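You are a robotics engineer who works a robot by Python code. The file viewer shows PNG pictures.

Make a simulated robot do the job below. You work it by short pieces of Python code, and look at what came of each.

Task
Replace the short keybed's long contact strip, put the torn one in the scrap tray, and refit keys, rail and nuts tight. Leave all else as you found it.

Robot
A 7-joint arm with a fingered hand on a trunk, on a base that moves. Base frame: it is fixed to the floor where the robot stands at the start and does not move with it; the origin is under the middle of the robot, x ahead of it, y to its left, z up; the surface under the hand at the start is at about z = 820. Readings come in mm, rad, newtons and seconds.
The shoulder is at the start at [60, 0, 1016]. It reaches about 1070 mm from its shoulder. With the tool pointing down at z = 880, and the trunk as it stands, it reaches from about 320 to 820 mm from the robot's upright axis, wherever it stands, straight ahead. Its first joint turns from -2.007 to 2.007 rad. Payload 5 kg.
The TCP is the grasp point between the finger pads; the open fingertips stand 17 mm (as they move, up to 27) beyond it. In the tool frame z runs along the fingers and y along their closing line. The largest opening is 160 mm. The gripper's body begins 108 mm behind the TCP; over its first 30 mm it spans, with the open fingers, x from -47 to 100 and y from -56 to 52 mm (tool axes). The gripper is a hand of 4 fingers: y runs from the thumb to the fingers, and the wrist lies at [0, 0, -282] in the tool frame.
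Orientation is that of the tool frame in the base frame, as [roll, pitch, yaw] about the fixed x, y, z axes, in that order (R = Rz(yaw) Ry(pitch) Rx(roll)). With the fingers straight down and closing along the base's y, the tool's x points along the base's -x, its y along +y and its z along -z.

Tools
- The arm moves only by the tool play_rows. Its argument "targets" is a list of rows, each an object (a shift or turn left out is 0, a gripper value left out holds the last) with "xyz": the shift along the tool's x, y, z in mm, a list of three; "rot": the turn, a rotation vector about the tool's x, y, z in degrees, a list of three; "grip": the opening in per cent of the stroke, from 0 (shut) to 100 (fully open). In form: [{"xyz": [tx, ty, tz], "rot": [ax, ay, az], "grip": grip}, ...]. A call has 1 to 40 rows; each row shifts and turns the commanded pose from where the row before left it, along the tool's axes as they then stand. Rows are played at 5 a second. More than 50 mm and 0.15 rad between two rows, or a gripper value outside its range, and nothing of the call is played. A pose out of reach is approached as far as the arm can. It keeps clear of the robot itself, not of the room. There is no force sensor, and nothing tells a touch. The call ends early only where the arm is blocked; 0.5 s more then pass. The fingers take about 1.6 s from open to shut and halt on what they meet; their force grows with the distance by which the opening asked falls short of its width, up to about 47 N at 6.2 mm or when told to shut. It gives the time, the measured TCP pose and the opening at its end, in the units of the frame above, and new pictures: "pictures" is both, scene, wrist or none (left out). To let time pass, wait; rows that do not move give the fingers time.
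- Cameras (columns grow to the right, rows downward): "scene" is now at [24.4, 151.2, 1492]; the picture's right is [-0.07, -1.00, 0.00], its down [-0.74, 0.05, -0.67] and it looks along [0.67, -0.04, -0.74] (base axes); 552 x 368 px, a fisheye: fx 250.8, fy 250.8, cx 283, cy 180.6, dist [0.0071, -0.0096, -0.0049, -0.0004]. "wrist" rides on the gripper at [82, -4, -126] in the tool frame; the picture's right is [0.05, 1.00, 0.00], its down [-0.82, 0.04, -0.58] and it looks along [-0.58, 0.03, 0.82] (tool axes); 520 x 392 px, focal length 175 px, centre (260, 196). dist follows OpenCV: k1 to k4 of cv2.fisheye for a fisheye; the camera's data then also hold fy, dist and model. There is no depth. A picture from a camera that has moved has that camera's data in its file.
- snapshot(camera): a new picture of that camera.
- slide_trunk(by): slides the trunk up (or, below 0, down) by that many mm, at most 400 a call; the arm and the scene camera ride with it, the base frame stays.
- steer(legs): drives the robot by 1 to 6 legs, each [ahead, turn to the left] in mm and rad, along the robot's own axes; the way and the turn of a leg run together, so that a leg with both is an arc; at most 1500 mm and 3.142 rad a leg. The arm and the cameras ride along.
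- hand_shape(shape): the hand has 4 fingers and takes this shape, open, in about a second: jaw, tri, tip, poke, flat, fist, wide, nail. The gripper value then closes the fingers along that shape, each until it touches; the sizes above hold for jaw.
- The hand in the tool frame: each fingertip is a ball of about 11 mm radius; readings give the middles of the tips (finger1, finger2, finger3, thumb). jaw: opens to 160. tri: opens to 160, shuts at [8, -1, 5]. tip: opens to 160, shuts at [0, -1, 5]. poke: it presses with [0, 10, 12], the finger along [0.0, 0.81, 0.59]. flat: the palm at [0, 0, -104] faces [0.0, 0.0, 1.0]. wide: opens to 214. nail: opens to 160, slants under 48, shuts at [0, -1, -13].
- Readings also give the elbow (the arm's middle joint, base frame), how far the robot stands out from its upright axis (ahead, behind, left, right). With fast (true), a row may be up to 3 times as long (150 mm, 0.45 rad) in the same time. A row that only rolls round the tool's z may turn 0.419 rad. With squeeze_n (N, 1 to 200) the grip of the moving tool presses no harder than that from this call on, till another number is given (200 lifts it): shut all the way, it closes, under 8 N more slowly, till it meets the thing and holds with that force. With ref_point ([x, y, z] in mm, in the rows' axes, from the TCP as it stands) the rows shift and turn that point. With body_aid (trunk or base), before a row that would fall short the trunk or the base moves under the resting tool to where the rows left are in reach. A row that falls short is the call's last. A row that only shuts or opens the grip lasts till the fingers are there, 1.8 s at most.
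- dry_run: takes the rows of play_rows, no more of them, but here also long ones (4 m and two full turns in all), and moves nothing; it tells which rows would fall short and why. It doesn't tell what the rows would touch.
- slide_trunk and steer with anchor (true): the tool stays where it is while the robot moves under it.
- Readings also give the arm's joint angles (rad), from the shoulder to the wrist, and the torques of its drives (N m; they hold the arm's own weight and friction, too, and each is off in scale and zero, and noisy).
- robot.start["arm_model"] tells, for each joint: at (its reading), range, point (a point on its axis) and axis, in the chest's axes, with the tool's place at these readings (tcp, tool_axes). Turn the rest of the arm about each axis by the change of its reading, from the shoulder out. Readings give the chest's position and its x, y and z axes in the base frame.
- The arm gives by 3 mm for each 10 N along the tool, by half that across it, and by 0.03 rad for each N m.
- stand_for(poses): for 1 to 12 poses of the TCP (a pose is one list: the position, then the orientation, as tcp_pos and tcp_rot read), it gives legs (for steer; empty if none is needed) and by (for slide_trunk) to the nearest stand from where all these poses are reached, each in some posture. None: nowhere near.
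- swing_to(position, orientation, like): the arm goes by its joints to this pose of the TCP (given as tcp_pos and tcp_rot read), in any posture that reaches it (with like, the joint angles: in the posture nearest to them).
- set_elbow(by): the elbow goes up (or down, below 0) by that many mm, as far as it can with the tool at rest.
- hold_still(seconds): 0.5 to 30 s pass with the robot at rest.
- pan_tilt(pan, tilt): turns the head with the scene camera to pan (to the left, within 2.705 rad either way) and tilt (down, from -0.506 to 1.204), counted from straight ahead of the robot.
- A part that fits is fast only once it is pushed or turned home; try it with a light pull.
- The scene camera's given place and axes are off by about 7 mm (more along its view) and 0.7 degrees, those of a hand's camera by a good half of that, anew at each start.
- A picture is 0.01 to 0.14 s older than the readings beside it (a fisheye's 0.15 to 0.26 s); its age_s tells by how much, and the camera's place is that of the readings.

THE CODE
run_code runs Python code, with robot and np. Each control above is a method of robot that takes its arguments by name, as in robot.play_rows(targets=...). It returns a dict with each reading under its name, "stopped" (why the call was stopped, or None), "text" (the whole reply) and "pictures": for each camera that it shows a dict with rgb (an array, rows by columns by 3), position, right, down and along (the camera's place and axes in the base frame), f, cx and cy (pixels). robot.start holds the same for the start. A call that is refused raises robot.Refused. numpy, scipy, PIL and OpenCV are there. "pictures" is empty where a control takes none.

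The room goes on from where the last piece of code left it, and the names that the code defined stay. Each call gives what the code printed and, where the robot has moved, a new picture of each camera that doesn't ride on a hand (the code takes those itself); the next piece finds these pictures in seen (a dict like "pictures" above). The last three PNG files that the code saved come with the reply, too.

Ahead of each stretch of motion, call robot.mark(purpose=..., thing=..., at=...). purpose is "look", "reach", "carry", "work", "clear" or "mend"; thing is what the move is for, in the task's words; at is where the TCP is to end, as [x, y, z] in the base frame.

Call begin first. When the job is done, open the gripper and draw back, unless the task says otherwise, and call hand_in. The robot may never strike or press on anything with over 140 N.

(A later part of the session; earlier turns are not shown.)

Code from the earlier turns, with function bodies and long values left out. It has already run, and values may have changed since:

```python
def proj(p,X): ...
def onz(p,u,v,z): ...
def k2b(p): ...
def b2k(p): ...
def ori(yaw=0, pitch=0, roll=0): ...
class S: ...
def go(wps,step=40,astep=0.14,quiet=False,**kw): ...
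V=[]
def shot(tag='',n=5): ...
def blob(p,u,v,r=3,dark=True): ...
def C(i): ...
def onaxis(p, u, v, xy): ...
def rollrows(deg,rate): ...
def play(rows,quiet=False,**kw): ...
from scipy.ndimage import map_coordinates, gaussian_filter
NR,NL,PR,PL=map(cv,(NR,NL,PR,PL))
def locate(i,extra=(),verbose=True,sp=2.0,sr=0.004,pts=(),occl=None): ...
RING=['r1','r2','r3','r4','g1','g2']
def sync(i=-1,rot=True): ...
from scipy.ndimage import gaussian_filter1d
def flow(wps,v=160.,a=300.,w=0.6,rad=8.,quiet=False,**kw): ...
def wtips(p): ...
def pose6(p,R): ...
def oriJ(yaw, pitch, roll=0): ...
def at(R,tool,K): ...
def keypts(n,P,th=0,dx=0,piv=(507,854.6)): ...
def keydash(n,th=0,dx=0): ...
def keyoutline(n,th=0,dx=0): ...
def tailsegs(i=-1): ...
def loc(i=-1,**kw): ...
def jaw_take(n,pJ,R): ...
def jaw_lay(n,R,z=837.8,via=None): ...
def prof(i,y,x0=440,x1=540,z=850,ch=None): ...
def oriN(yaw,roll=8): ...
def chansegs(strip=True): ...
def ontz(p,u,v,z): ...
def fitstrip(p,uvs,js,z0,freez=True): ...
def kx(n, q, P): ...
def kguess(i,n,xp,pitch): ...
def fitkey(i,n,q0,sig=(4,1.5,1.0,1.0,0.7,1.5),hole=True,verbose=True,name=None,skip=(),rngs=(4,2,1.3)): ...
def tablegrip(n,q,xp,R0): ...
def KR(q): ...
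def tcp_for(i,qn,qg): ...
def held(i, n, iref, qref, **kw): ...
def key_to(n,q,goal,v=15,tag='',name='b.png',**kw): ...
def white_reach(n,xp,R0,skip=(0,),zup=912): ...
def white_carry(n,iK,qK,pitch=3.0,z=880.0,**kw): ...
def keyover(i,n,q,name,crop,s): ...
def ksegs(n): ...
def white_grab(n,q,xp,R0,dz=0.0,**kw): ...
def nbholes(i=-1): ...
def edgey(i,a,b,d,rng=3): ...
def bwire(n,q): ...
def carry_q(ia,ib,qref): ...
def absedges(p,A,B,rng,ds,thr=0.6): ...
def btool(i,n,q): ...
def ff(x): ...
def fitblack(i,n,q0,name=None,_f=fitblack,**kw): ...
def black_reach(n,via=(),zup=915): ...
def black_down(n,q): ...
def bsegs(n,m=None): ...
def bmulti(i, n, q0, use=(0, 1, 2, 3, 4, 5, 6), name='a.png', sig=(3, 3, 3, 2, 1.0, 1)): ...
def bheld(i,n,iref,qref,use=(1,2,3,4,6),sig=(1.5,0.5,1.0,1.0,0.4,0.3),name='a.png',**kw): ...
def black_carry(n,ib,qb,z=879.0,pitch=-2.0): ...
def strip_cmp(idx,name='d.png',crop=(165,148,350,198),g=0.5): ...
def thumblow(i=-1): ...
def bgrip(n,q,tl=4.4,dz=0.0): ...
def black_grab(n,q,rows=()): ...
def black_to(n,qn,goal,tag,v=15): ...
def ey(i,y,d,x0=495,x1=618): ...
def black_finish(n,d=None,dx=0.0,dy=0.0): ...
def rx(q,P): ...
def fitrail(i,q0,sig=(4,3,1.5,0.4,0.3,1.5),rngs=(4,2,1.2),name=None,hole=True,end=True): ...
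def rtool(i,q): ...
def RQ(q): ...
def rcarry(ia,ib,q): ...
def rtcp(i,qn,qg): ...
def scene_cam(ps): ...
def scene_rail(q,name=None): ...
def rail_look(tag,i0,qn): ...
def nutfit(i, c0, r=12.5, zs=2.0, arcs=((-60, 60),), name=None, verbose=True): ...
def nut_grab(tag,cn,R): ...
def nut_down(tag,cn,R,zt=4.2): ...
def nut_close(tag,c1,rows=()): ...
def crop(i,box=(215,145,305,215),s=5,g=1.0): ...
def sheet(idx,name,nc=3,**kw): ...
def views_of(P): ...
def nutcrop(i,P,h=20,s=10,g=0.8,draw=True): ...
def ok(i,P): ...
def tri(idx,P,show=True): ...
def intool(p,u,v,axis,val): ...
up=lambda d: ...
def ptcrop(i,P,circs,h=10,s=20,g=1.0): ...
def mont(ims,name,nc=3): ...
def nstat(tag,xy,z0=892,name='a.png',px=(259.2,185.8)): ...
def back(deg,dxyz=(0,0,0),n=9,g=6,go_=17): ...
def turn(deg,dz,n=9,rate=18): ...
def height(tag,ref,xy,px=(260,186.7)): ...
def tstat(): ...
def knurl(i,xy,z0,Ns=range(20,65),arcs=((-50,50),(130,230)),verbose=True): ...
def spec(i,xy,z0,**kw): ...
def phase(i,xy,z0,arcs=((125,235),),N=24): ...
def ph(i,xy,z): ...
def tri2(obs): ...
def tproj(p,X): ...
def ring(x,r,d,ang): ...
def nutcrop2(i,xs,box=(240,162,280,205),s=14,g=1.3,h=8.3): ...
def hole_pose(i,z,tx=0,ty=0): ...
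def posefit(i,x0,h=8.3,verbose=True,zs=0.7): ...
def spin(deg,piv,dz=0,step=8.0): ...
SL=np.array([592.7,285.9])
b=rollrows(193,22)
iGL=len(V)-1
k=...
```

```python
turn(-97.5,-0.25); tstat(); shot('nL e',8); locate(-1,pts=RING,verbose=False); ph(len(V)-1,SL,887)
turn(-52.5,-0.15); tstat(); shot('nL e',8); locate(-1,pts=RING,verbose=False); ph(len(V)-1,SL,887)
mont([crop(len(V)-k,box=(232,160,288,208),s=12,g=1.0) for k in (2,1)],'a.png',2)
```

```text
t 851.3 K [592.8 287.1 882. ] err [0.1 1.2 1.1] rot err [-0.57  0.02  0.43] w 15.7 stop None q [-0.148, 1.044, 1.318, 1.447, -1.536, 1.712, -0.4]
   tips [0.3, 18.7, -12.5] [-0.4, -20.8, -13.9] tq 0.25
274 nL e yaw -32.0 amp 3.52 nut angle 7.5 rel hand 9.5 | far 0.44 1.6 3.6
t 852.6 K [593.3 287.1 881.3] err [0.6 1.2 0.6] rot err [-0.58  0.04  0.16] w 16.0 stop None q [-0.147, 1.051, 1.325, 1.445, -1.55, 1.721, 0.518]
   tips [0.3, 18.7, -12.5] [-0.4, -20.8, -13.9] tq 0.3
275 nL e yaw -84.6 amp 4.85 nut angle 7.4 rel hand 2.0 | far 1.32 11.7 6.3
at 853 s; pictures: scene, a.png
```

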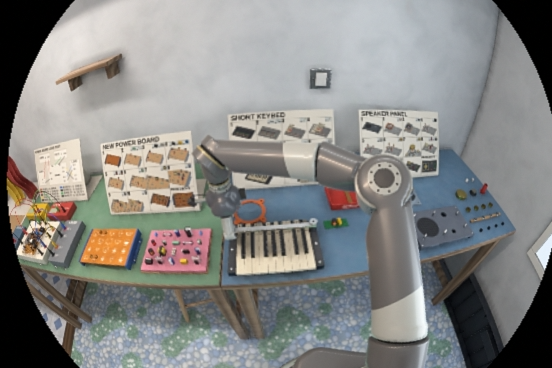

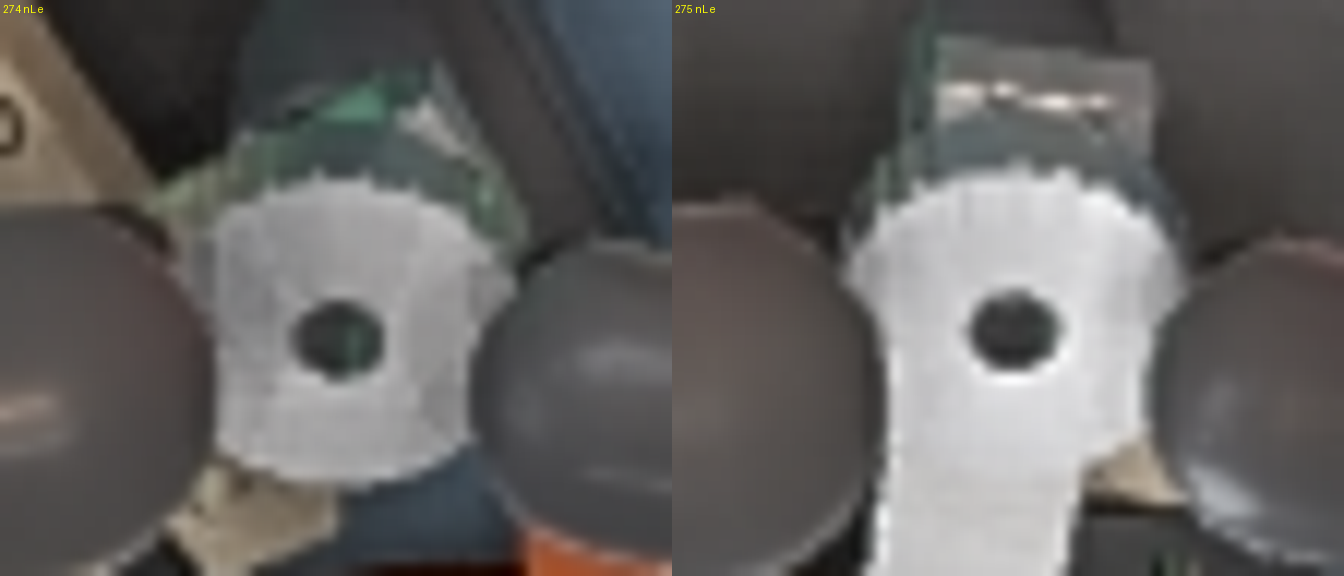

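```python
robot.mark(purpose='work',thing='left nut',at=list(k2b([SL[0],SL[1],871])))
print(b2k(S.p))
play([{'grip':22},{'rot':[0,0,-2.5],'xyz':[0,0,1.5]},{'rot':[0,0,-4.0],'xyz':[0,0,3.2]},{'rot':[0,0,-4.0],'xyz':[0,0,3.2]},{'rot':[0,0,-2.5],'xyz':[0,0,1.6]}])
shot('nL deep open',8); locate(-1,pts=RING); p=C(-1); u=blob(p,*proj(p,k2b([*SL[:2],887.2])),5); u=blob(p,*u,5); X=onaxis(p,*u,SL); print(u,X,p['tR'].T@(k2b(X)-p['tp']),S.last['fingertips'],S.last['joint torques']); ph(len(V)-1,SL,887.2)
crop(len(V)-1,box=(200,130,320,230),s=8,g=0.8).save('a.png')
```

```text
[592.7 285.9 880.7]
t 854.8 K [592.3 286.9 870.1] err [-0.4  1.  -1.1] rot err [-0.64  0.49  0.11] w 35.8 stop None q [-0.148, 1.059, 1.311, 1.452, -1.541, 1.703, 0.302]
nL deep open 64 2 res 0.11 tcp [591.64 285.77 871.19] d [-0.61 -1.17  1.09] [ 0.29 -0.2   0.17]
(np.float64(262.15796698161074), np.float64(195.21610968386307)) [592.64 285.88 888.84] [ -0.29   0.86 -17.65] [[29.7, 122.1, -12.0], [0.5, 27.2, -11.7], [-30.3, 122.1, -12.8], [0.2, -30.7, -14.1]] [-0.35, -27.53, 7.62, -3.35, 0.04, -0.1, 0.15]
276 nL deep open yaw -71.7 amp 4.03 nut angle 8.9 rel hand 5.6 | far 1.33 2.9 14.6
at 855 s; pictures: scene, a.png
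```

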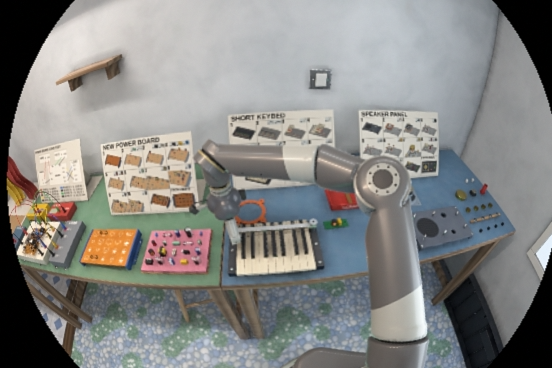

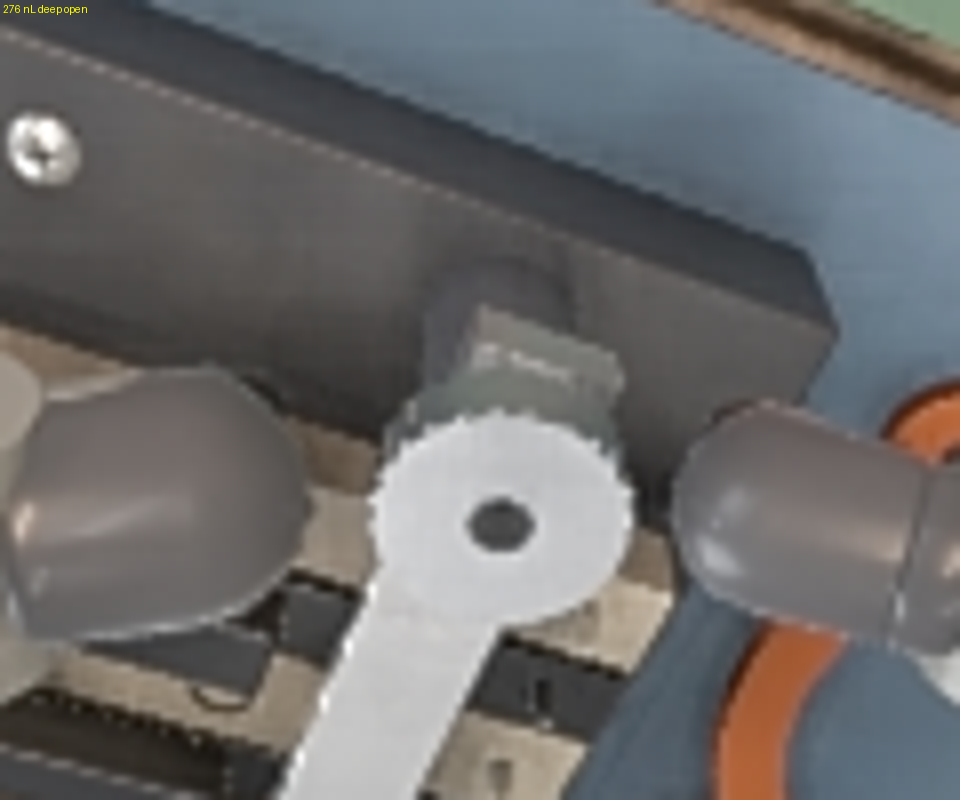

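```python
play([{'xyz':[-0.8,1.5,0],'grip':12},{'grip':6}],squeeze_n=26,quiet=True); tstat(); shot('nL t0',10); locate(-1,pts=RING,verbose=False); ph(len(V)-1,SL,887.2)
play(rollrows(-10,6),squeeze_n=26,quiet=True); tstat(); shot('nL t1',10); locate(-1,pts=RING,verbose=False); ph(len(V)-1,SL,887.2)
mont([crop(len(V)-k,box=(232,165,288,213),s=12,g=1.0) for k in (2,1)],'a.png',2)
```

```text
t 856.0 K [595.1 285.6 871.1] err [ 0.7 -0.  -0.1] rot err [-0.62  0.44 -0.06] w 19.5 stop None q [-0.15, 1.059, 1.309, 1.447, -1.541, 1.703, 0.3]
   tips [-0.4, 17.6, -13.1] [0.2, -23.0, -15.7] tq 0.18
277 nL t0 yaw -71.9 amp 4.37 nut angle 7.9 rel hand 4.8 | far 0.82 3.4 0.3
t 857.4 K [595.  286.  871.3] err [0.6 0.4 0.1] rot err [-0.46  0.37  0.14] w 18.0 stop None q [-0.145, 1.065, 1.319, 1.449, -1.55, 1.707, 0.473]
   tips [-0.4, 17.6, -13.1] [0.3, -22.3, -13.5] tq 0.18
278 nL t1 yaw -81.6 amp 5.27 nut angle 8.5 rel hand 0.1 | far 0.93 8.2 14.8
at 857 s; pictures: scene, a.png
```

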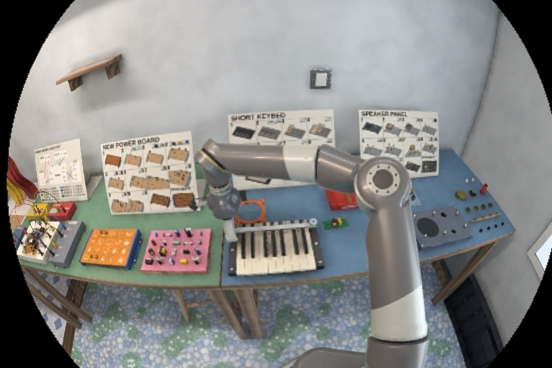

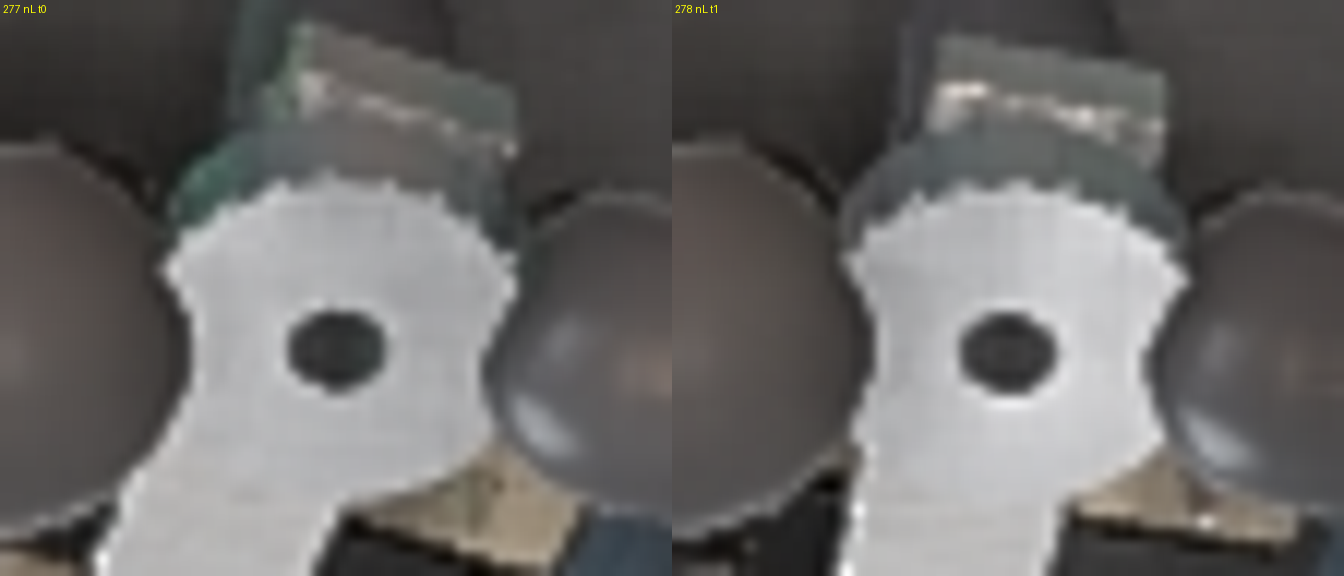

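```python
play(rollrows(-25,9),squeeze_n=26,quiet=True); tstat(); shot('nL t2',10); locate(-1,pts=RING,verbose=False); ph(len(V)-1,SL,887.2)
mont([crop(len(V)-k,box=(232,165,288,213),s=12,g=1.0) for k in (2,1)],'a.png',2)
for i in (20,21,22,23,24): ph(i,NL,888.4)
for i in (3,4,5,6,8,9,10,11,12): ph(i,NR,888.4)
```

```text
t 858.6 K [595.  287.4 872.2] err [0.6 1.8 1. ] rot err [-0.63  0.29  0.51] w 17.7 stop None q [-0.147, 1.063, 1.316, 1.449, -1.55, 1.709, 0.902]
   tips [-0.4, 17.6, -13.1] [0.3, -22.3, -13.5] tq 0.54
279 nL t2 yaw -106.4 amp 3.2 nut angle 14.5 rel hand 0.9 | far 1.92 14.0 0.4
20 nL hover yaw -149.9 amp 2.76 nut angle 0.6 rel hand 0.5 | far 0.83 7.5 7.4
21 nL a yaw -124.8 amp 2.42 nut angle 11.6 rel hand 1.4 | far 2.76 14.2 4.0
22 nL b yaw 75.7 amp 6.56 nut angle 1.9 rel hand 1.2 | far 0.68 11.5 10.8
23 nL s yaw 75.5 amp 5.88 nut angle 0.4 rel hand 14.9 | far 1.03 0.6 0.1
24 nL s yaw 75.8 amp 5.82 nut angle 14.9 rel hand 14.1 | far 1.47 11.4 10.6
3 nutR_hover yaw 0.4 amp 2.16 nut angle 0.4 rel hand 0.1 | far 1.92 13.6 13.2
4 nR-100 yaw -99.7 amp 3.75 nut angle 14.4 rel hand 9.1 | far 1.03 14.6 9.4
5 nR-200 yaw -199.8 amp 2.35 nut angle 0.1 rel hand 4.9 | far 1.92 0.9 5.7
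6 nR grip yaw -254.4 amp 4.06 nut angle 12.6 rel hand 12.0 | far 1.55 11.7 11.0
8 nR t1 open yaw 75.3 amp 5.82 nut angle 2.4 rel hand 2.1 | far 1.38 9.1 8.7
9 nR w2 yaw -229.7 amp 9.44 nut angle 2.8 rel hand 7.5 | far 3.75 5.9 10.6
10 nR t2a yaw -119.3 amp 1.53 nut angle 13.0 rel hand 12.3 | far 0.51 13.6 12.9
11 nR t2b yaw -39.4 amp 3.73 nut angle 2.5 rel hand 11.9 | far 0.59 12.4 6.8
12 nR t3 yaw -39.2 amp 1.65 nut angle 9.1 rel hand 3.3 | far 1.31 2.5 11.7
at 859 s; pictures: scene, a.png
```

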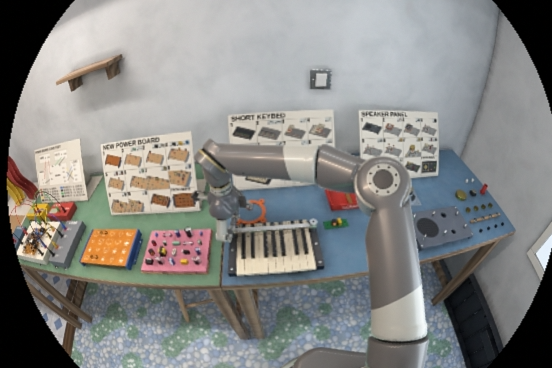

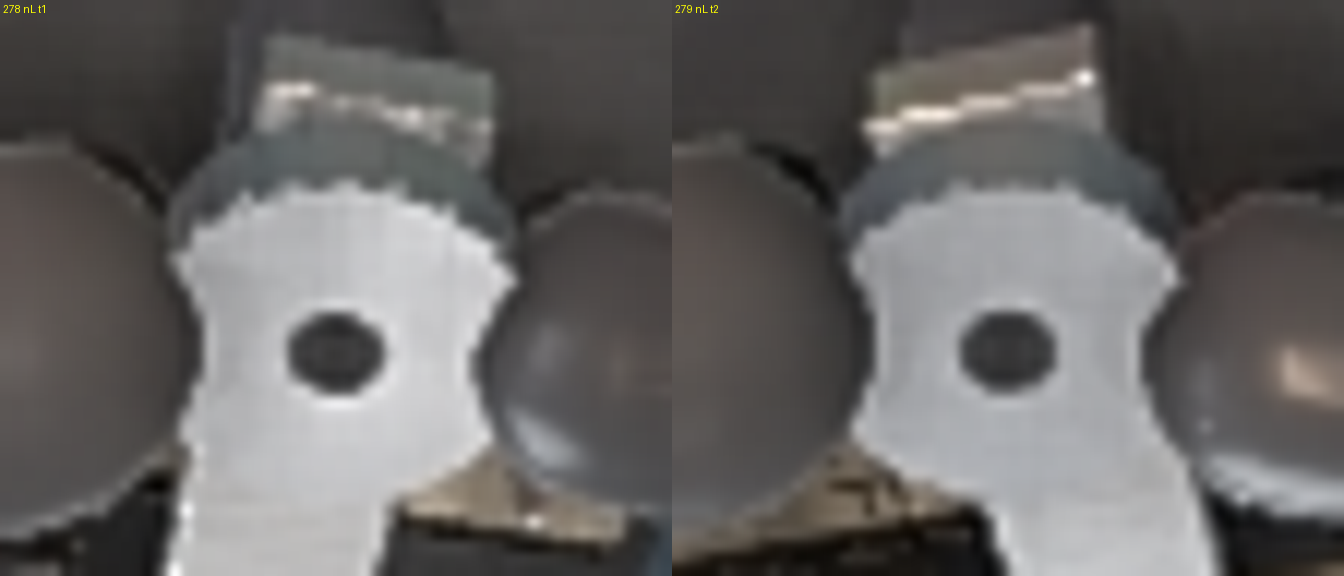

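```python
play([{'rot':[0,0,2.5]},{'rot':[0,0,3.5]},{'rot':[0,0,1.5]}],squeeze_n=26,quiet=True); tstat(); shot('nL t3',10); locate(-1,pts=RING,verbose=False); ph(len(V)-1,SL,887.2)
def gap(i,row=(190,197)):
    g=V[i]['rgb'].astype(float).mean(2); out=[]
    L=[];R_=[]
    for v in np.arange(188,199,0.5):
        us=np.arange(244,256,0.05); a=gaussian_filter1d(map_coordinates(g,[np.full_like(us,v),us],order=3),4); L.append(us[np.argmax(np.gradient(a))])
        us=np.arange(266,278,0.05); a=gaussian_filter1d(map_coordinates(g,[np.full_like(us,v),us],order=3),4); R_.append(us[np.argmin(np.gradient(a))])
    vs=np.arange(188,199,0.5); a=np.polyfit(vs,L,2); b=np.polyfit(vs,R_,2); va=-a[1]/2/a[0]; vb=-b[1]/2/b[0]
    print(i,V[i]['tag'],'thumb',round(np.polyval(a,va),2),round(va,2),'finger',round(np.polyval(b,vb),2),round(vb,2),'gap',round(np.polyval(b,vb)-np.polyval(a,va),2),'idle',V[i]['tips'][0],V[i]['tips'][2])
for i in (255,256,258,277,278,279,280): gap(i)
mont([crop(len(V)-k,box=(232,165,288,213),s=12,g=1.0) for k in (2,1)],'a.png',2)
```

```text
t 859.5 K [595.  287.5 872.2] err [0.7 1.9 1. ] rot err [-0.48  0.18  0.73] w 17.5 stop None q [-0.147, 1.058, 1.312, 1.45, -1.541, 1.7, 1.031]
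   tips [-0.4, 17.6, -13.1] [0.3, -22.3, -13.5] tq 0.56
280 nL t3 yaw -113.4 amp 3.23 nut angle 9.3 rel hand 2.6 | far 0.47 7.4 0.7
255 nR t0 thumb 248.73 194.18 finger 273.35 196.1 gap 24.62 idle [ 30.  109.8  -2.8] [-30.8 108.2  -2.2]
256 nR t1 thumb 249.54 194.0 finger 271.89 195.87 gap 22.35 idle [29.4 94.9  5.2] [-30.6  93.6   3.7]
258 nR t2 thumb 249.54 193.99 finger 272.1 195.92 gap 22.56 idle [29.4 94.9  5.2] [-30.6  93.6   3.7]
277 nL t0 thumb 247.63 193.84 finger 271.69 196.71 gap 24.06 idle [ 30.1 108.7  -1.3] [-30.2 111.6  -4. ]
278 nL t1 thumb 248.51 193.48 finger 270.95 195.34 gap 22.45 idle [ 29.9 107.7  -1.7] [-29.7 108.4  -0.8]
279 nL t2 thumb 248.53 193.24 finger 270.48 194.53 gap 21.95 idle [ 29.9 107.7  -1.7] [-29.7 108.4  -0.8]
280 nL t3 thumb 248.56 193.1 finger 270.56 194.55 gap 22.0 idle [ 29.9 107.7  -1.7] [-29.7 108.4  -0.8]
at 859 s; pictures: scene, a.png
```

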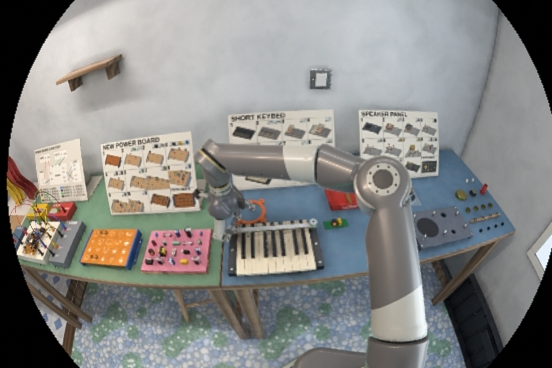

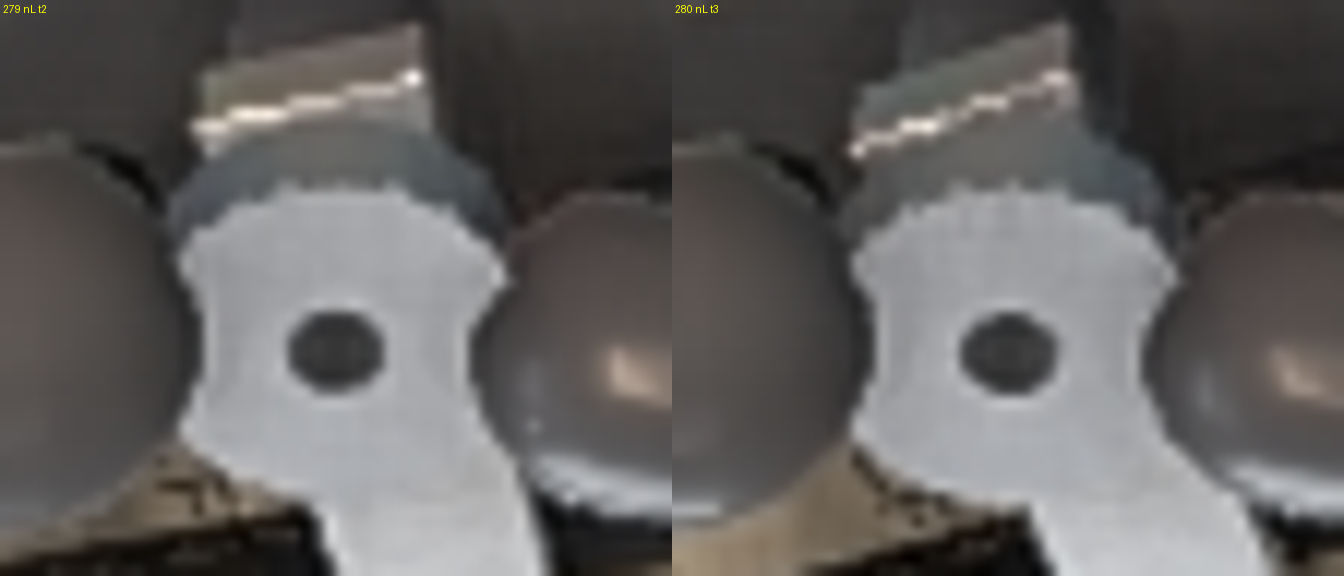

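```python
def deepstep(tag,xy,deg,n,rate=8):
    play(rollrows(deg,rate),squeeze_n=n,quiet=True); tstat(); shot(tag,10); locate(-1,pts=RING,verbose=False); ph(len(V)-1,xy,887.2); gap(len(V)-1)
play([{'grip':19}]+rollrows(45,18)+[{'grip':5}],squeeze_n=32,quiet=True); tstat(); shot('nL t4',10); locate(-1,pts=RING,verbose=False); ph(len(V)-1,SL,887.2); gap(len(V)-1)
deepstep('nL t5',SL,-13,32)
mont([crop(len(V)-k,box=(232,165,288,213),s=12,g=1.0) for k in (2,1)],'a.png',2)
```

```text
t 862.9 K [595.  287.8 871.8] err [0.7 2.2 0.6] rot err [-0.66  0.28  0.25] w 17.4 stop None q [-0.15, 1.058, 1.312, 1.447, -1.543, 1.705, 0.251]
   tips [-0.4, 17.6, -13.1] [0.5, -23.2, -14.7] tq 0.31
281 nL t4 yaw -69.0 amp 4.16 nut angle 10.0 rel hand 4.0 | far 0.46 5.5 14.5
281 nL t4 thumb 248.35 193.39 finger 270.62 195.04 gap 22.27 idle [ 30.9 104.8   0.8] [-30.2 108.4  -2.8]
t 863.8 K [594.9 287.5 872.1] err [0.5 1.9 0.9] rot err [-0.37  0.16  0.7 ] w 17.1 stop None q [-0.145, 1.066, 1.321, 1.452, -1.553, 1.707, 0.476]
   tips [0.0, 18.2, -12.0] [0.2, -23.0, -13.9] tq 0.5
282 nL t5 yaw -81.3 amp 5.85 nut angle 5.2 rel hand 11.5 | far 0.78 9.7 1.0
282 nL t5 thumb 248.17 193.21 finger 271.44 194.69 gap 23.27 idle [ 29.7 101.9   1.8] [-30.3 106.1   0.4]
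at 864 s; pictures: scene, a.png
```

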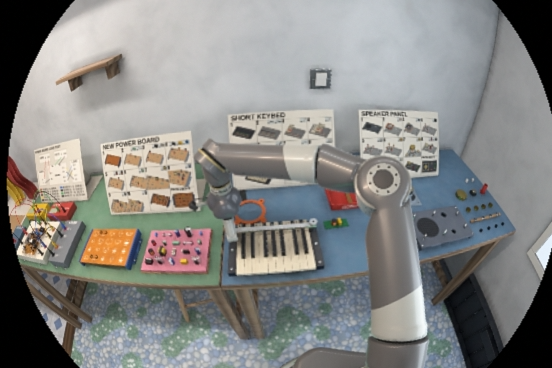

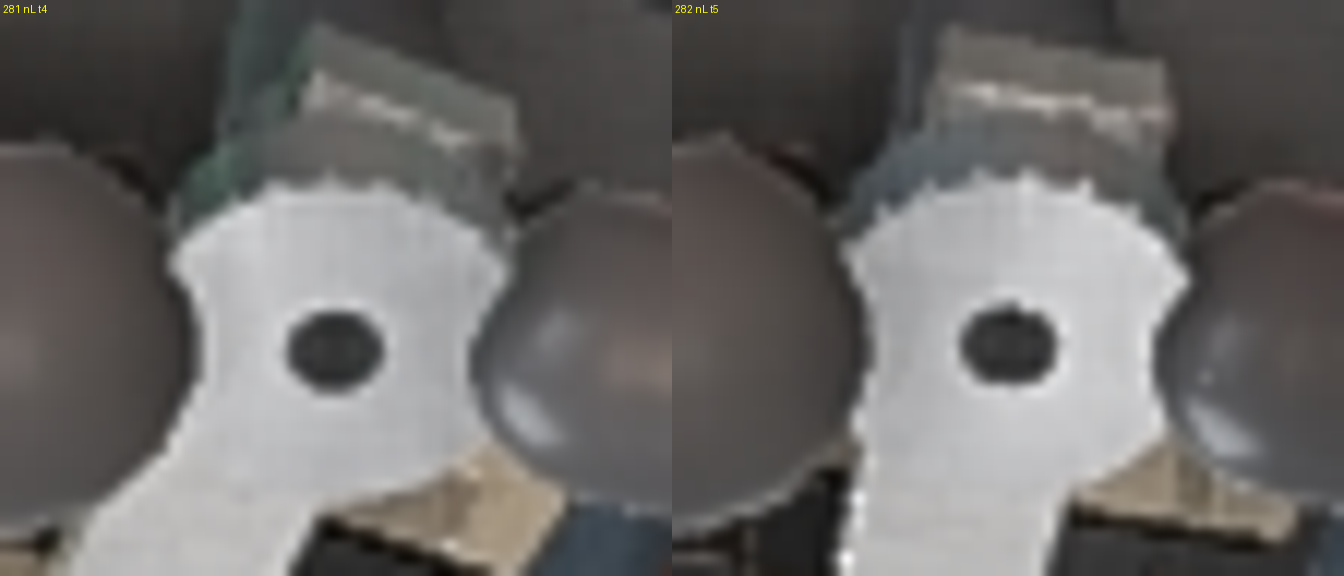

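```python
play([{'grip':0}]+rollrows(-10,6),squeeze_n=45,quiet=True); tstat(); shot('nL t6',10); locate(-1,pts=RING,verbose=False); ph(len(V)-1,SL,887.2); gap(len(V)-1)
mont([crop(len(V)-k,box=(232,165,288,213),s=12,g=1.0) for k in (2,1)],'a.png',2)
```

```text
t 865.0 K [594.6 283.3 871.7] err [ 0.2 -2.3  0.5] rot err [-0.69 -0.01  0.22] w 16.1 stop None q [-0.141, 1.058, 1.312, 1.459, -1.545, 1.698, 0.66]
   tips [0.0, 16.7, -12.9] [0.0, -22.5, -14.9] tq 0.33
283 nL t6 yaw -91.9 amp 4.82 nut angle 3.7 rel hand 5.6 | far 1.34 3.2 5.2
283 nL t6 thumb 248.46 193.64 finger 269.28 195.05 gap 20.82 idle [ 29.7 103.7   1.6] [-30.3 106.1   0.4]
at 865 s; pictures: scene, a.png
```

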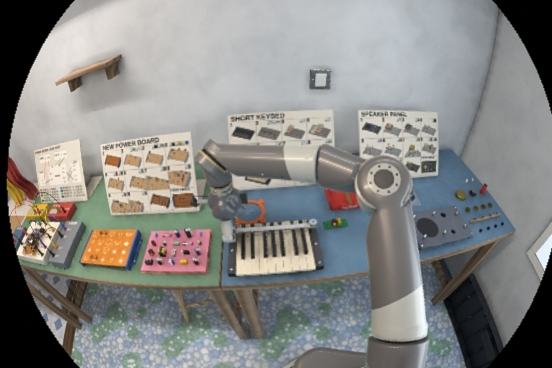

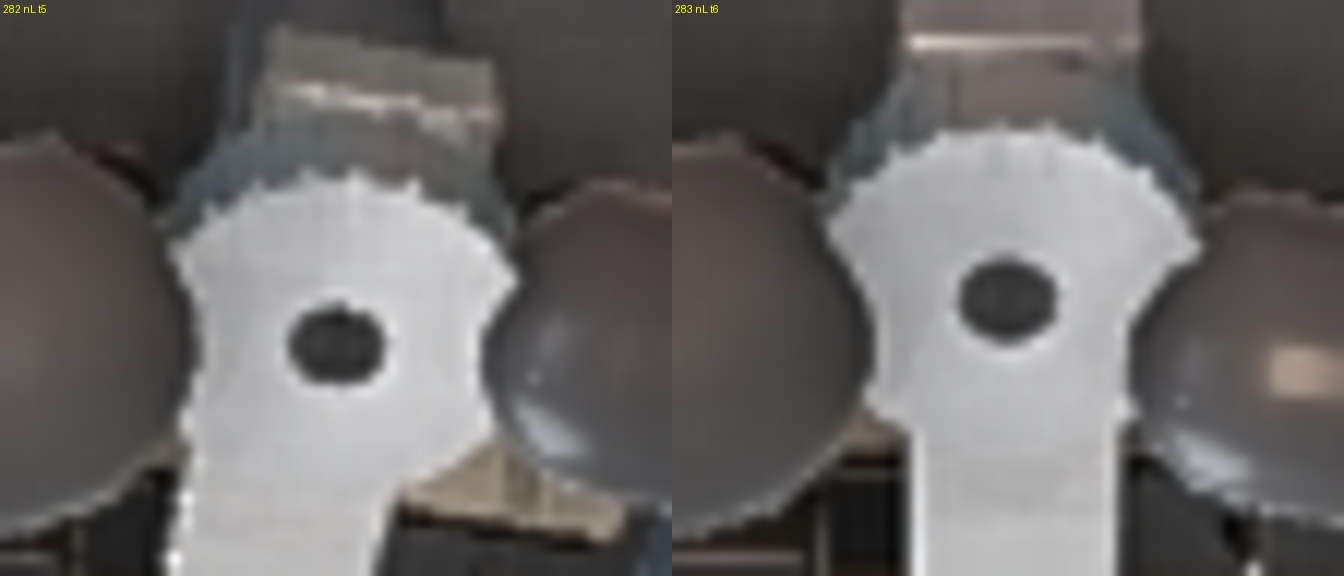

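```python
robot.mark(purpose='clear',thing='left nut',at=list(k2b([SL[0],SL[1],905])))
play([{'grip':22}],squeeze_n=9,quiet=True)
robot.mark(purpose='reach',thing='right nut',at=list(k2b([NR[0],NR[1],871.3])))
p0=b2k(S.p); RR=ori(-68); pr=at(RR,[0,-0.8,0],[NR[0],NR[1],871.3])
flow([dict(p=[p0[0],p0[1],900],R=ori(-91),v=70),dict(p=[p0[0],p0[1]-40,914]),dict(p=[pr[0],pr[1]+35,914],R=RR),dict(p=[pr[0],pr[1],903],v=80),dict(p=[pr[0],pr[1],891],v=35)],v=160,a=250,rad=5)
shot('nR back',8); locate(-1,pts=RING); p=C(-1); u=blob(p,*proj(p,k2b([*NR[:2],887.3])),5); u=blob(p,*u,5); X=onaxis(p,*u,NR); print(u,X,p['tR'].T@(k2b(X)-p['tp'])); ph(len(V)-1,NR,887.2)
crop(len(V)-1,box=(200,130,320,230),s=8,g=0.8).save('a.png')
```

```text
t 871.1 K [594.4  25.2 892.2] err [0.7 0.5 1.2] rot err [-0.77  0.22 -0.11] w 35.5 stop None q [0.478, 0.972, 1.447, 1.738, -1.496, 1.662, -0.068]
nR back 55 3 res 0.1 tcp [594.15  26.68 893.25] d [-0.22  1.45  1.05] [-0.53  0.01  0.01]
(np.float64(258.93977409302175), np.float64(180.86752959445226)) [593.09  24.5  887.43] [-1.52 -1.72  5.87]
284 nR back yaw -68.1 amp 2.14 nut angle 6.6 rel hand 14.7 | far 0.54 7.3 0.4
at 871 s; pictures: scene, a.png
```

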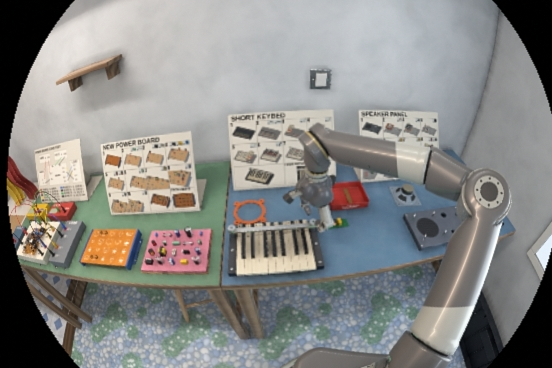

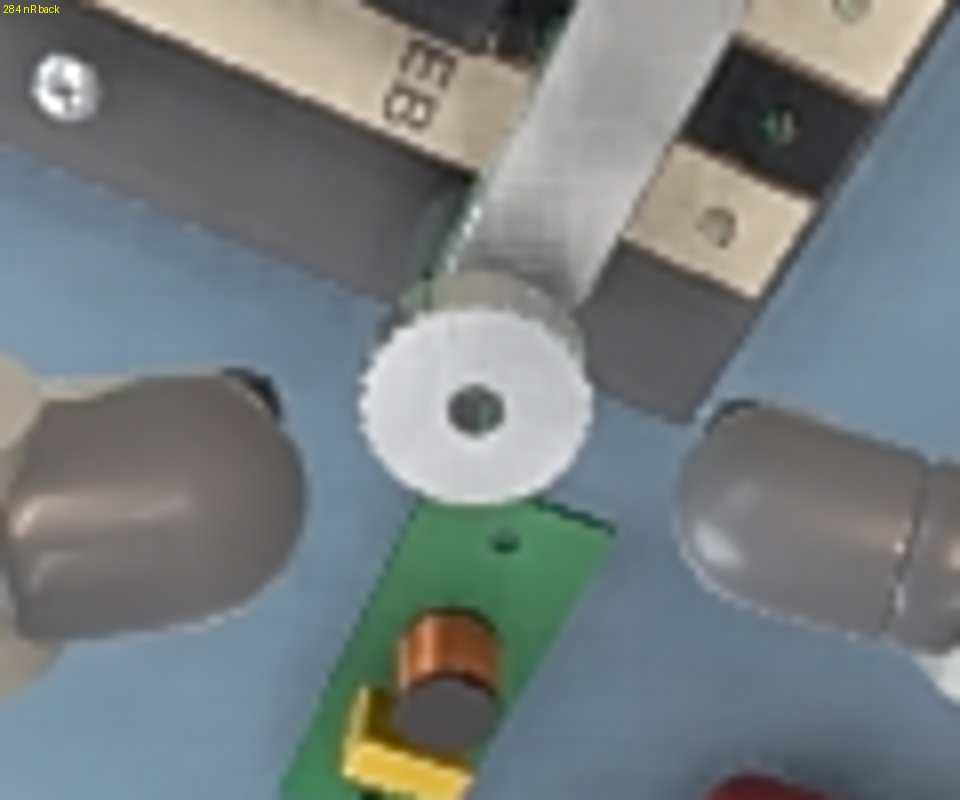

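```python
sync(-1,rot=False)
pt=at(RR,[0,-0.6,-16.2],X); print(pt)
flow([dict(p=pt+[0,0,17],R=RR),dict(p=pt,v=25)],v=25,a=100,rad=1.5,quiet=True)
robot.mark(purpose='work',thing='right nut',at=list(k2b(pt)))
play([{'grip':5}],squeeze_n=32,quiet=True); tstat(); shot('nR t3',10); locate(-1,pts=RING); ph(len(V)-1,NR,887.2); gap(len(V)-1); print(blob(C(-1),260.5,193.6,5))
mont([crop(len(V)-k,box=(232,165,288,213),s=12,g=1.0) for k in (1,)],'a.png',1)
```

```text
[593.65  24.73 871.23]
t 873.8 K [594.8  23.9 869.7] err [ 1.2 -0.8 -1.5] rot err [-0.72  0.24  0.18] w 16.8 stop None q [0.475, 0.997, 1.419, 1.759, -1.51, 1.618, -0.042]
   tips [0.4, 17.0, -13.0] [0.2, -23.5, -14.8] tq 0.34
nR t3 43 2 res 0.08 tcp [595.05  24.14 870.44] d [0.21 0.24 0.74] [-0.45  0.01 -0.07]
285 nR t3 yaw -67.9 amp 2.35 nut angle 5.9 rel hand 13.8 | far 0.29 6.5 14.4
285 nR t3 thumb 248.13 194.05 finger 270.56 196.6 gap 22.43 idle [ 30.9 106.2   0.2] [-29.5 112.   -4.1]
(np.float64(258.9015008556027), np.float64(193.44006384892697))
at 874 s; pictures: scene, a.png
```

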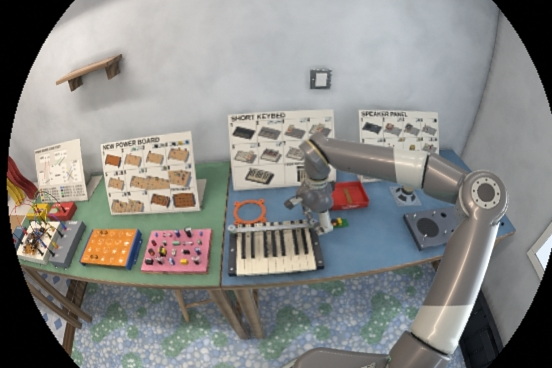

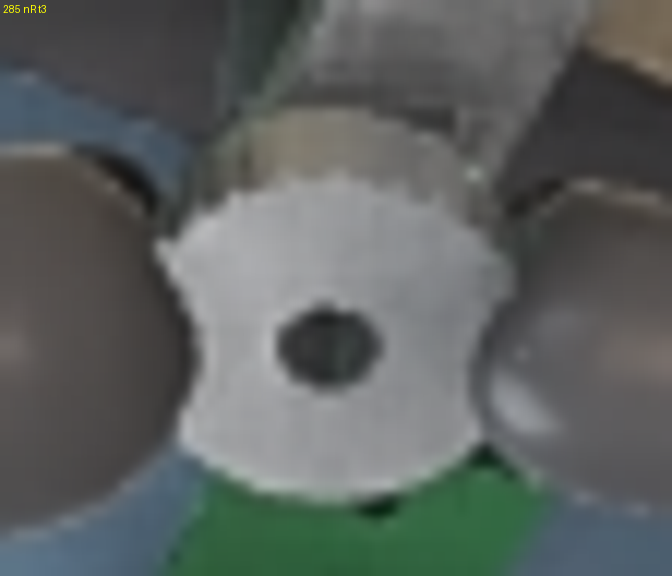

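```python
deepstep('nR t4',NR,-19,32)
mont([crop(len(V)-k,box=(232,165,288,213),s=12,g=1.0) for k in (2,1)],'a.png',2)
```

```text
t 875.1 K [594.6  23.5 869.9] err [ 0.9 -1.3 -1.3] rot err [-0.65  0.28  0.44] w 16.5 stop None q [0.478, 0.998, 1.422, 1.759, -1.508, 1.62, 0.281]
   tips [-0.1, 17.0, -12.2] [0.2, -23.5, -14.8] tq 0.54
286 nR t4 yaw -86.4 amp 0.86 nut angle 7.0 rel hand 3.5 | far 1.31 8.1 4.6
286 nR t4 thumb 248.39 193.78 finger 271.34 196.12 gap 22.95 idle [ 30.1 102.1   1.4] [-30.5  98.9   3. ]
at 875 s; pictures: scene, a.png
```

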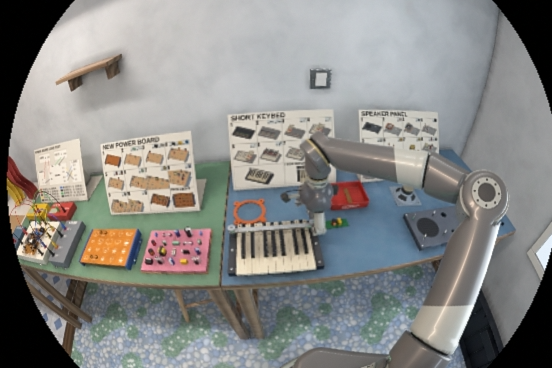

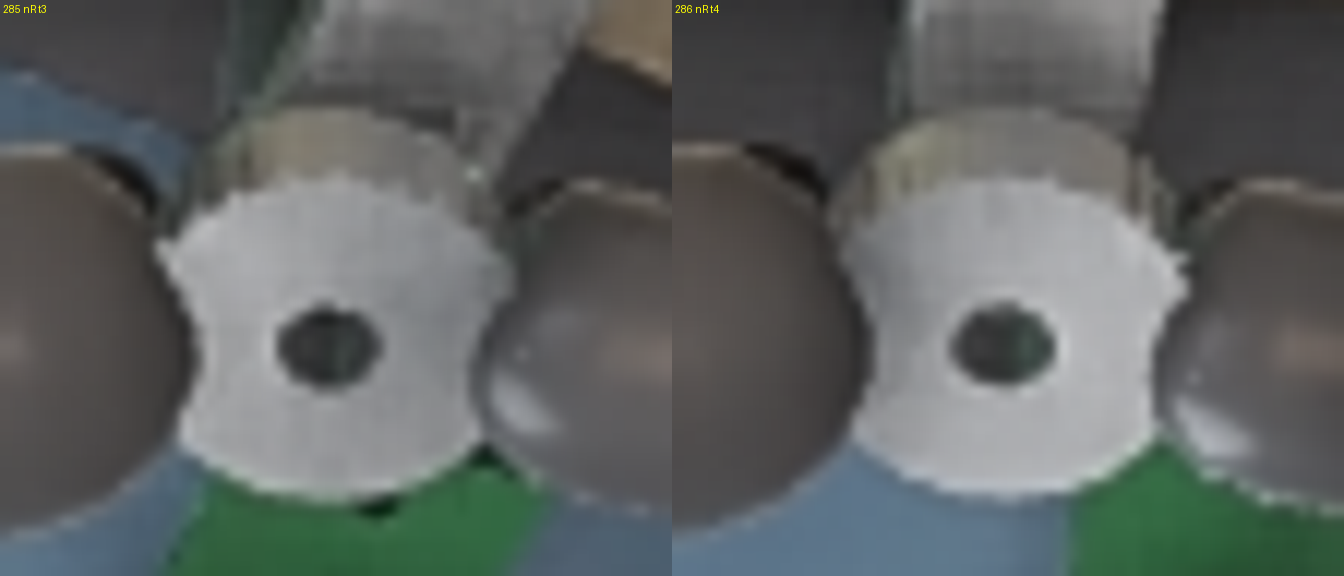

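```python
deepstep('nR t5',NR,-12,36)
mont([crop(len(V)-k,box=(232,165,288,213),s=12,g=1.0) for k in (2,1)],'a.png',2)
```

```text
t 876.1 K [594.1  21.2 869.7] err [ 0.4 -3.5 -1.5] rot err [-0.68  0.07  0.47] w 16.0 stop None q [0.478, 0.986, 1.415, 1.763, -1.497, 1.607, 0.492]
   tips [0.7, 17.6, -11.1] [0.2, -21.8, -15.0] tq 0.56
287 nR t5 yaw -98.2 amp 1.77 nut angle 14.1 rel hand 7.3 | far 1.18 14.0 7.3
287 nR t5 thumb 248.47 193.92 finger 271.43 196.01 gap 22.96 idle [ 30.1 102.1   1.4] [-30.2  95.3   3.8]
at 876 s; pictures: scene, a.png
```

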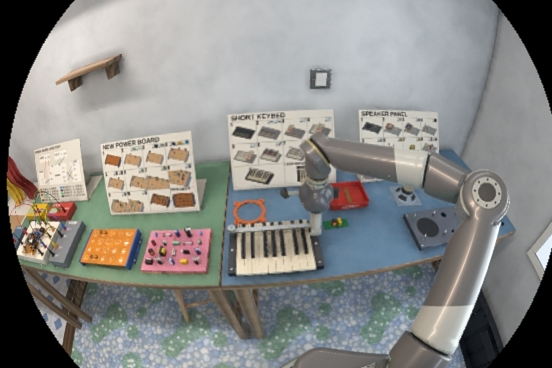

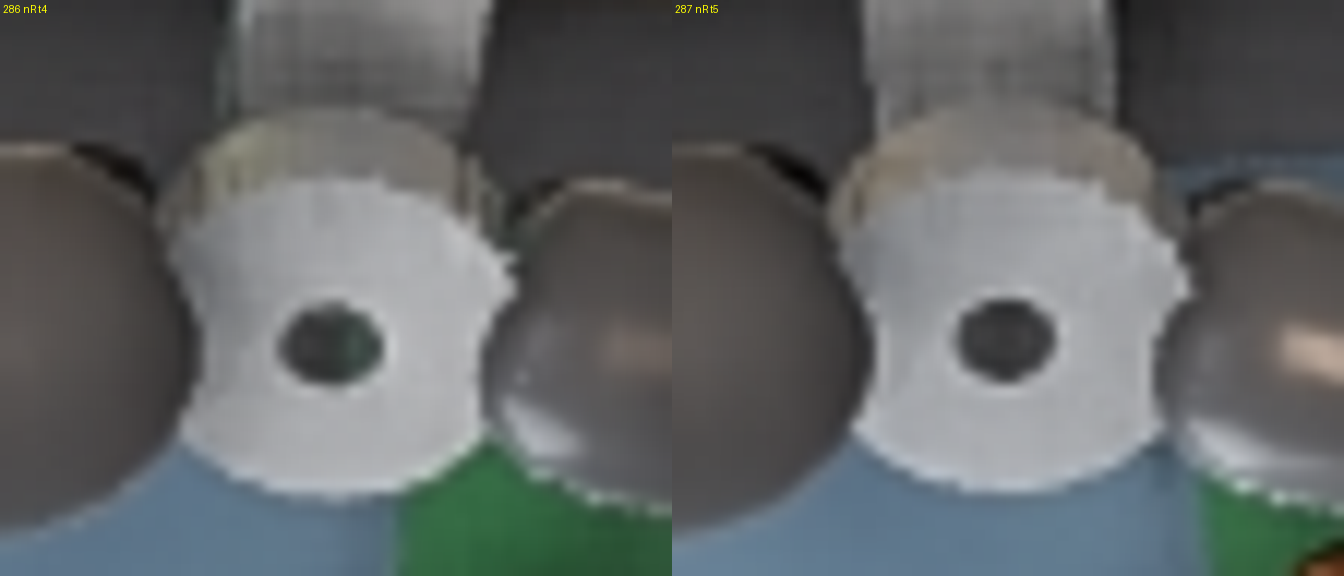

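```python
deepstep('nR t6',NR,-8,36,rate=5)
print(blob(C(-1),260,193.4,5))
mont([crop(len(V)-k,box=(232,165,288,213),s=12,g=1.0) for k in (2,1)],'a.png',2)
```

```text
t 876.9 K [593.8  18.4 871.2] err [ 0.2 -6.3 -0. ] rot err [-0.61 -0.03  0.22] w 14.9 stop None q [0.49, 0.993, 1.424, 1.772, -1.508, 1.609, 0.637]
   tips [0.6, 15.2, -11.5] [0.2, -21.8, -15.0] tq 0.31
288 nR t6 yaw -106.6 amp 1.14 nut angle 14.6 rel hand 1.2 | far 1.52 0.1 1.7
288 nR t6 thumb 248.66 194.08 finger 269.56 195.66 gap 20.89 idle [ 30.1 102.1   1.4] [-30.2  95.3   3.8]
(np.float64(259.3200631911533), np.float64(189.00963665086888))
at 877 s; pictures: scene, a.png
```

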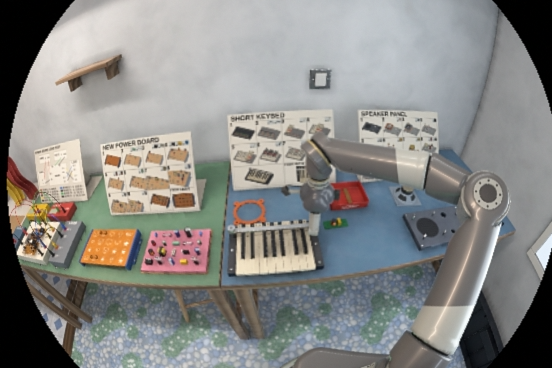

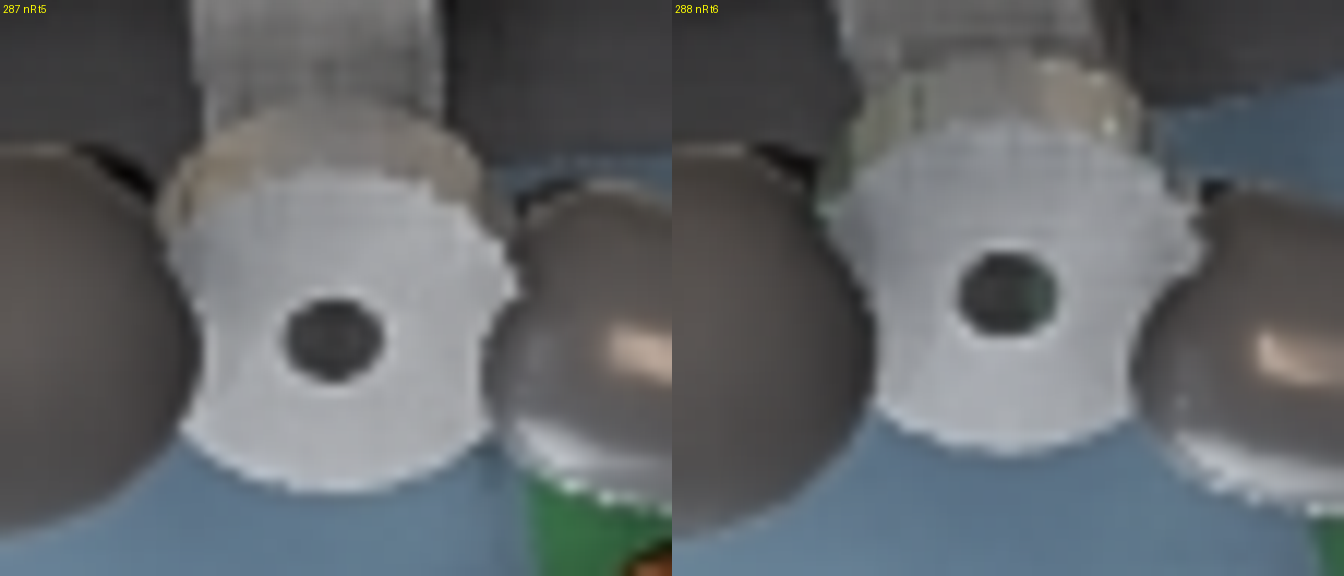

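```python
robot.mark(purpose='clear',thing='right nut',at=list(k2b([NR[0],NR[1],905])))
play([{'grip':22}],squeeze_n=9,quiet=True)
shot('nR done',8); locate(-1,pts=RING,verbose=False); ph(len(V)-1,NR,887.2)
robot.mark(purpose='reach',thing='left nut',at=list(k2b([SL[0],SL[1],871.3])))
p0=b2k(S.p); RR=ori(-68); pr=at(RR,[-0.7,-0.8,0],[SL[0],SL[1],871.3])
flow([dict(p=[p0[0],p0[1],900],R=ori(-105),v=70),dict(p=[p0[0],p0[1]+40,914]),dict(p=[pr[0],pr[1]-35,914],R=RR),dict(p=[pr[0],pr[1],903],v=80),dict(p=[pr[0],pr[1],891],v=35)],v=160,a=250,rad=5)
shot('nL back',8); locate(-1,pts=RING); p=C(-1); u=blob(p,*proj(p,k2b([*SL[:2],887.3])),5); u=blob(p,*u,5); X=b2k(onz(p,*u,887.5)); print(u,X,onaxis(p,*u,SL),p['tR'].T@(k2b(X)-p['tp'])); ph(len(V)-1,SL,887.2)
crop(len(V)-1,box=(200,130,320,230),s=8,g=0.8).save('a.png')
```

```text
289 nR done yaw -106.5 amp 2.23 nut angle 13.9 rel hand 0.3 | far 0.71 14.7 1.1
t 882.5 K [592.8 287.5 889.4] err [-0.4  0.6 -1.6] rot err [-0.9   0.23  0.29] w 36.7 stop None q [-0.148, 1.044, 1.332, 1.435, -1.552, 1.745, 0.208]
nL back 80 3 res 0.1 tcp [592.41 285.83 889.22] d [-0.37 -1.67 -0.18] [-0.07  0.05 -0.  ]
(np.float64(261.4380197397427), np.float64(182.43337072913073)) [592.98 285.47 887.5 ] [592.77 285.93 888.31] [-0.52  0.42  1.73]
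290 nL back yaw -67.7 amp 6.02 nut angle 3.8 rel hand 11.5 | far 1.4 1.9 9.6
at 882 s; pictures: scene, a.png
```

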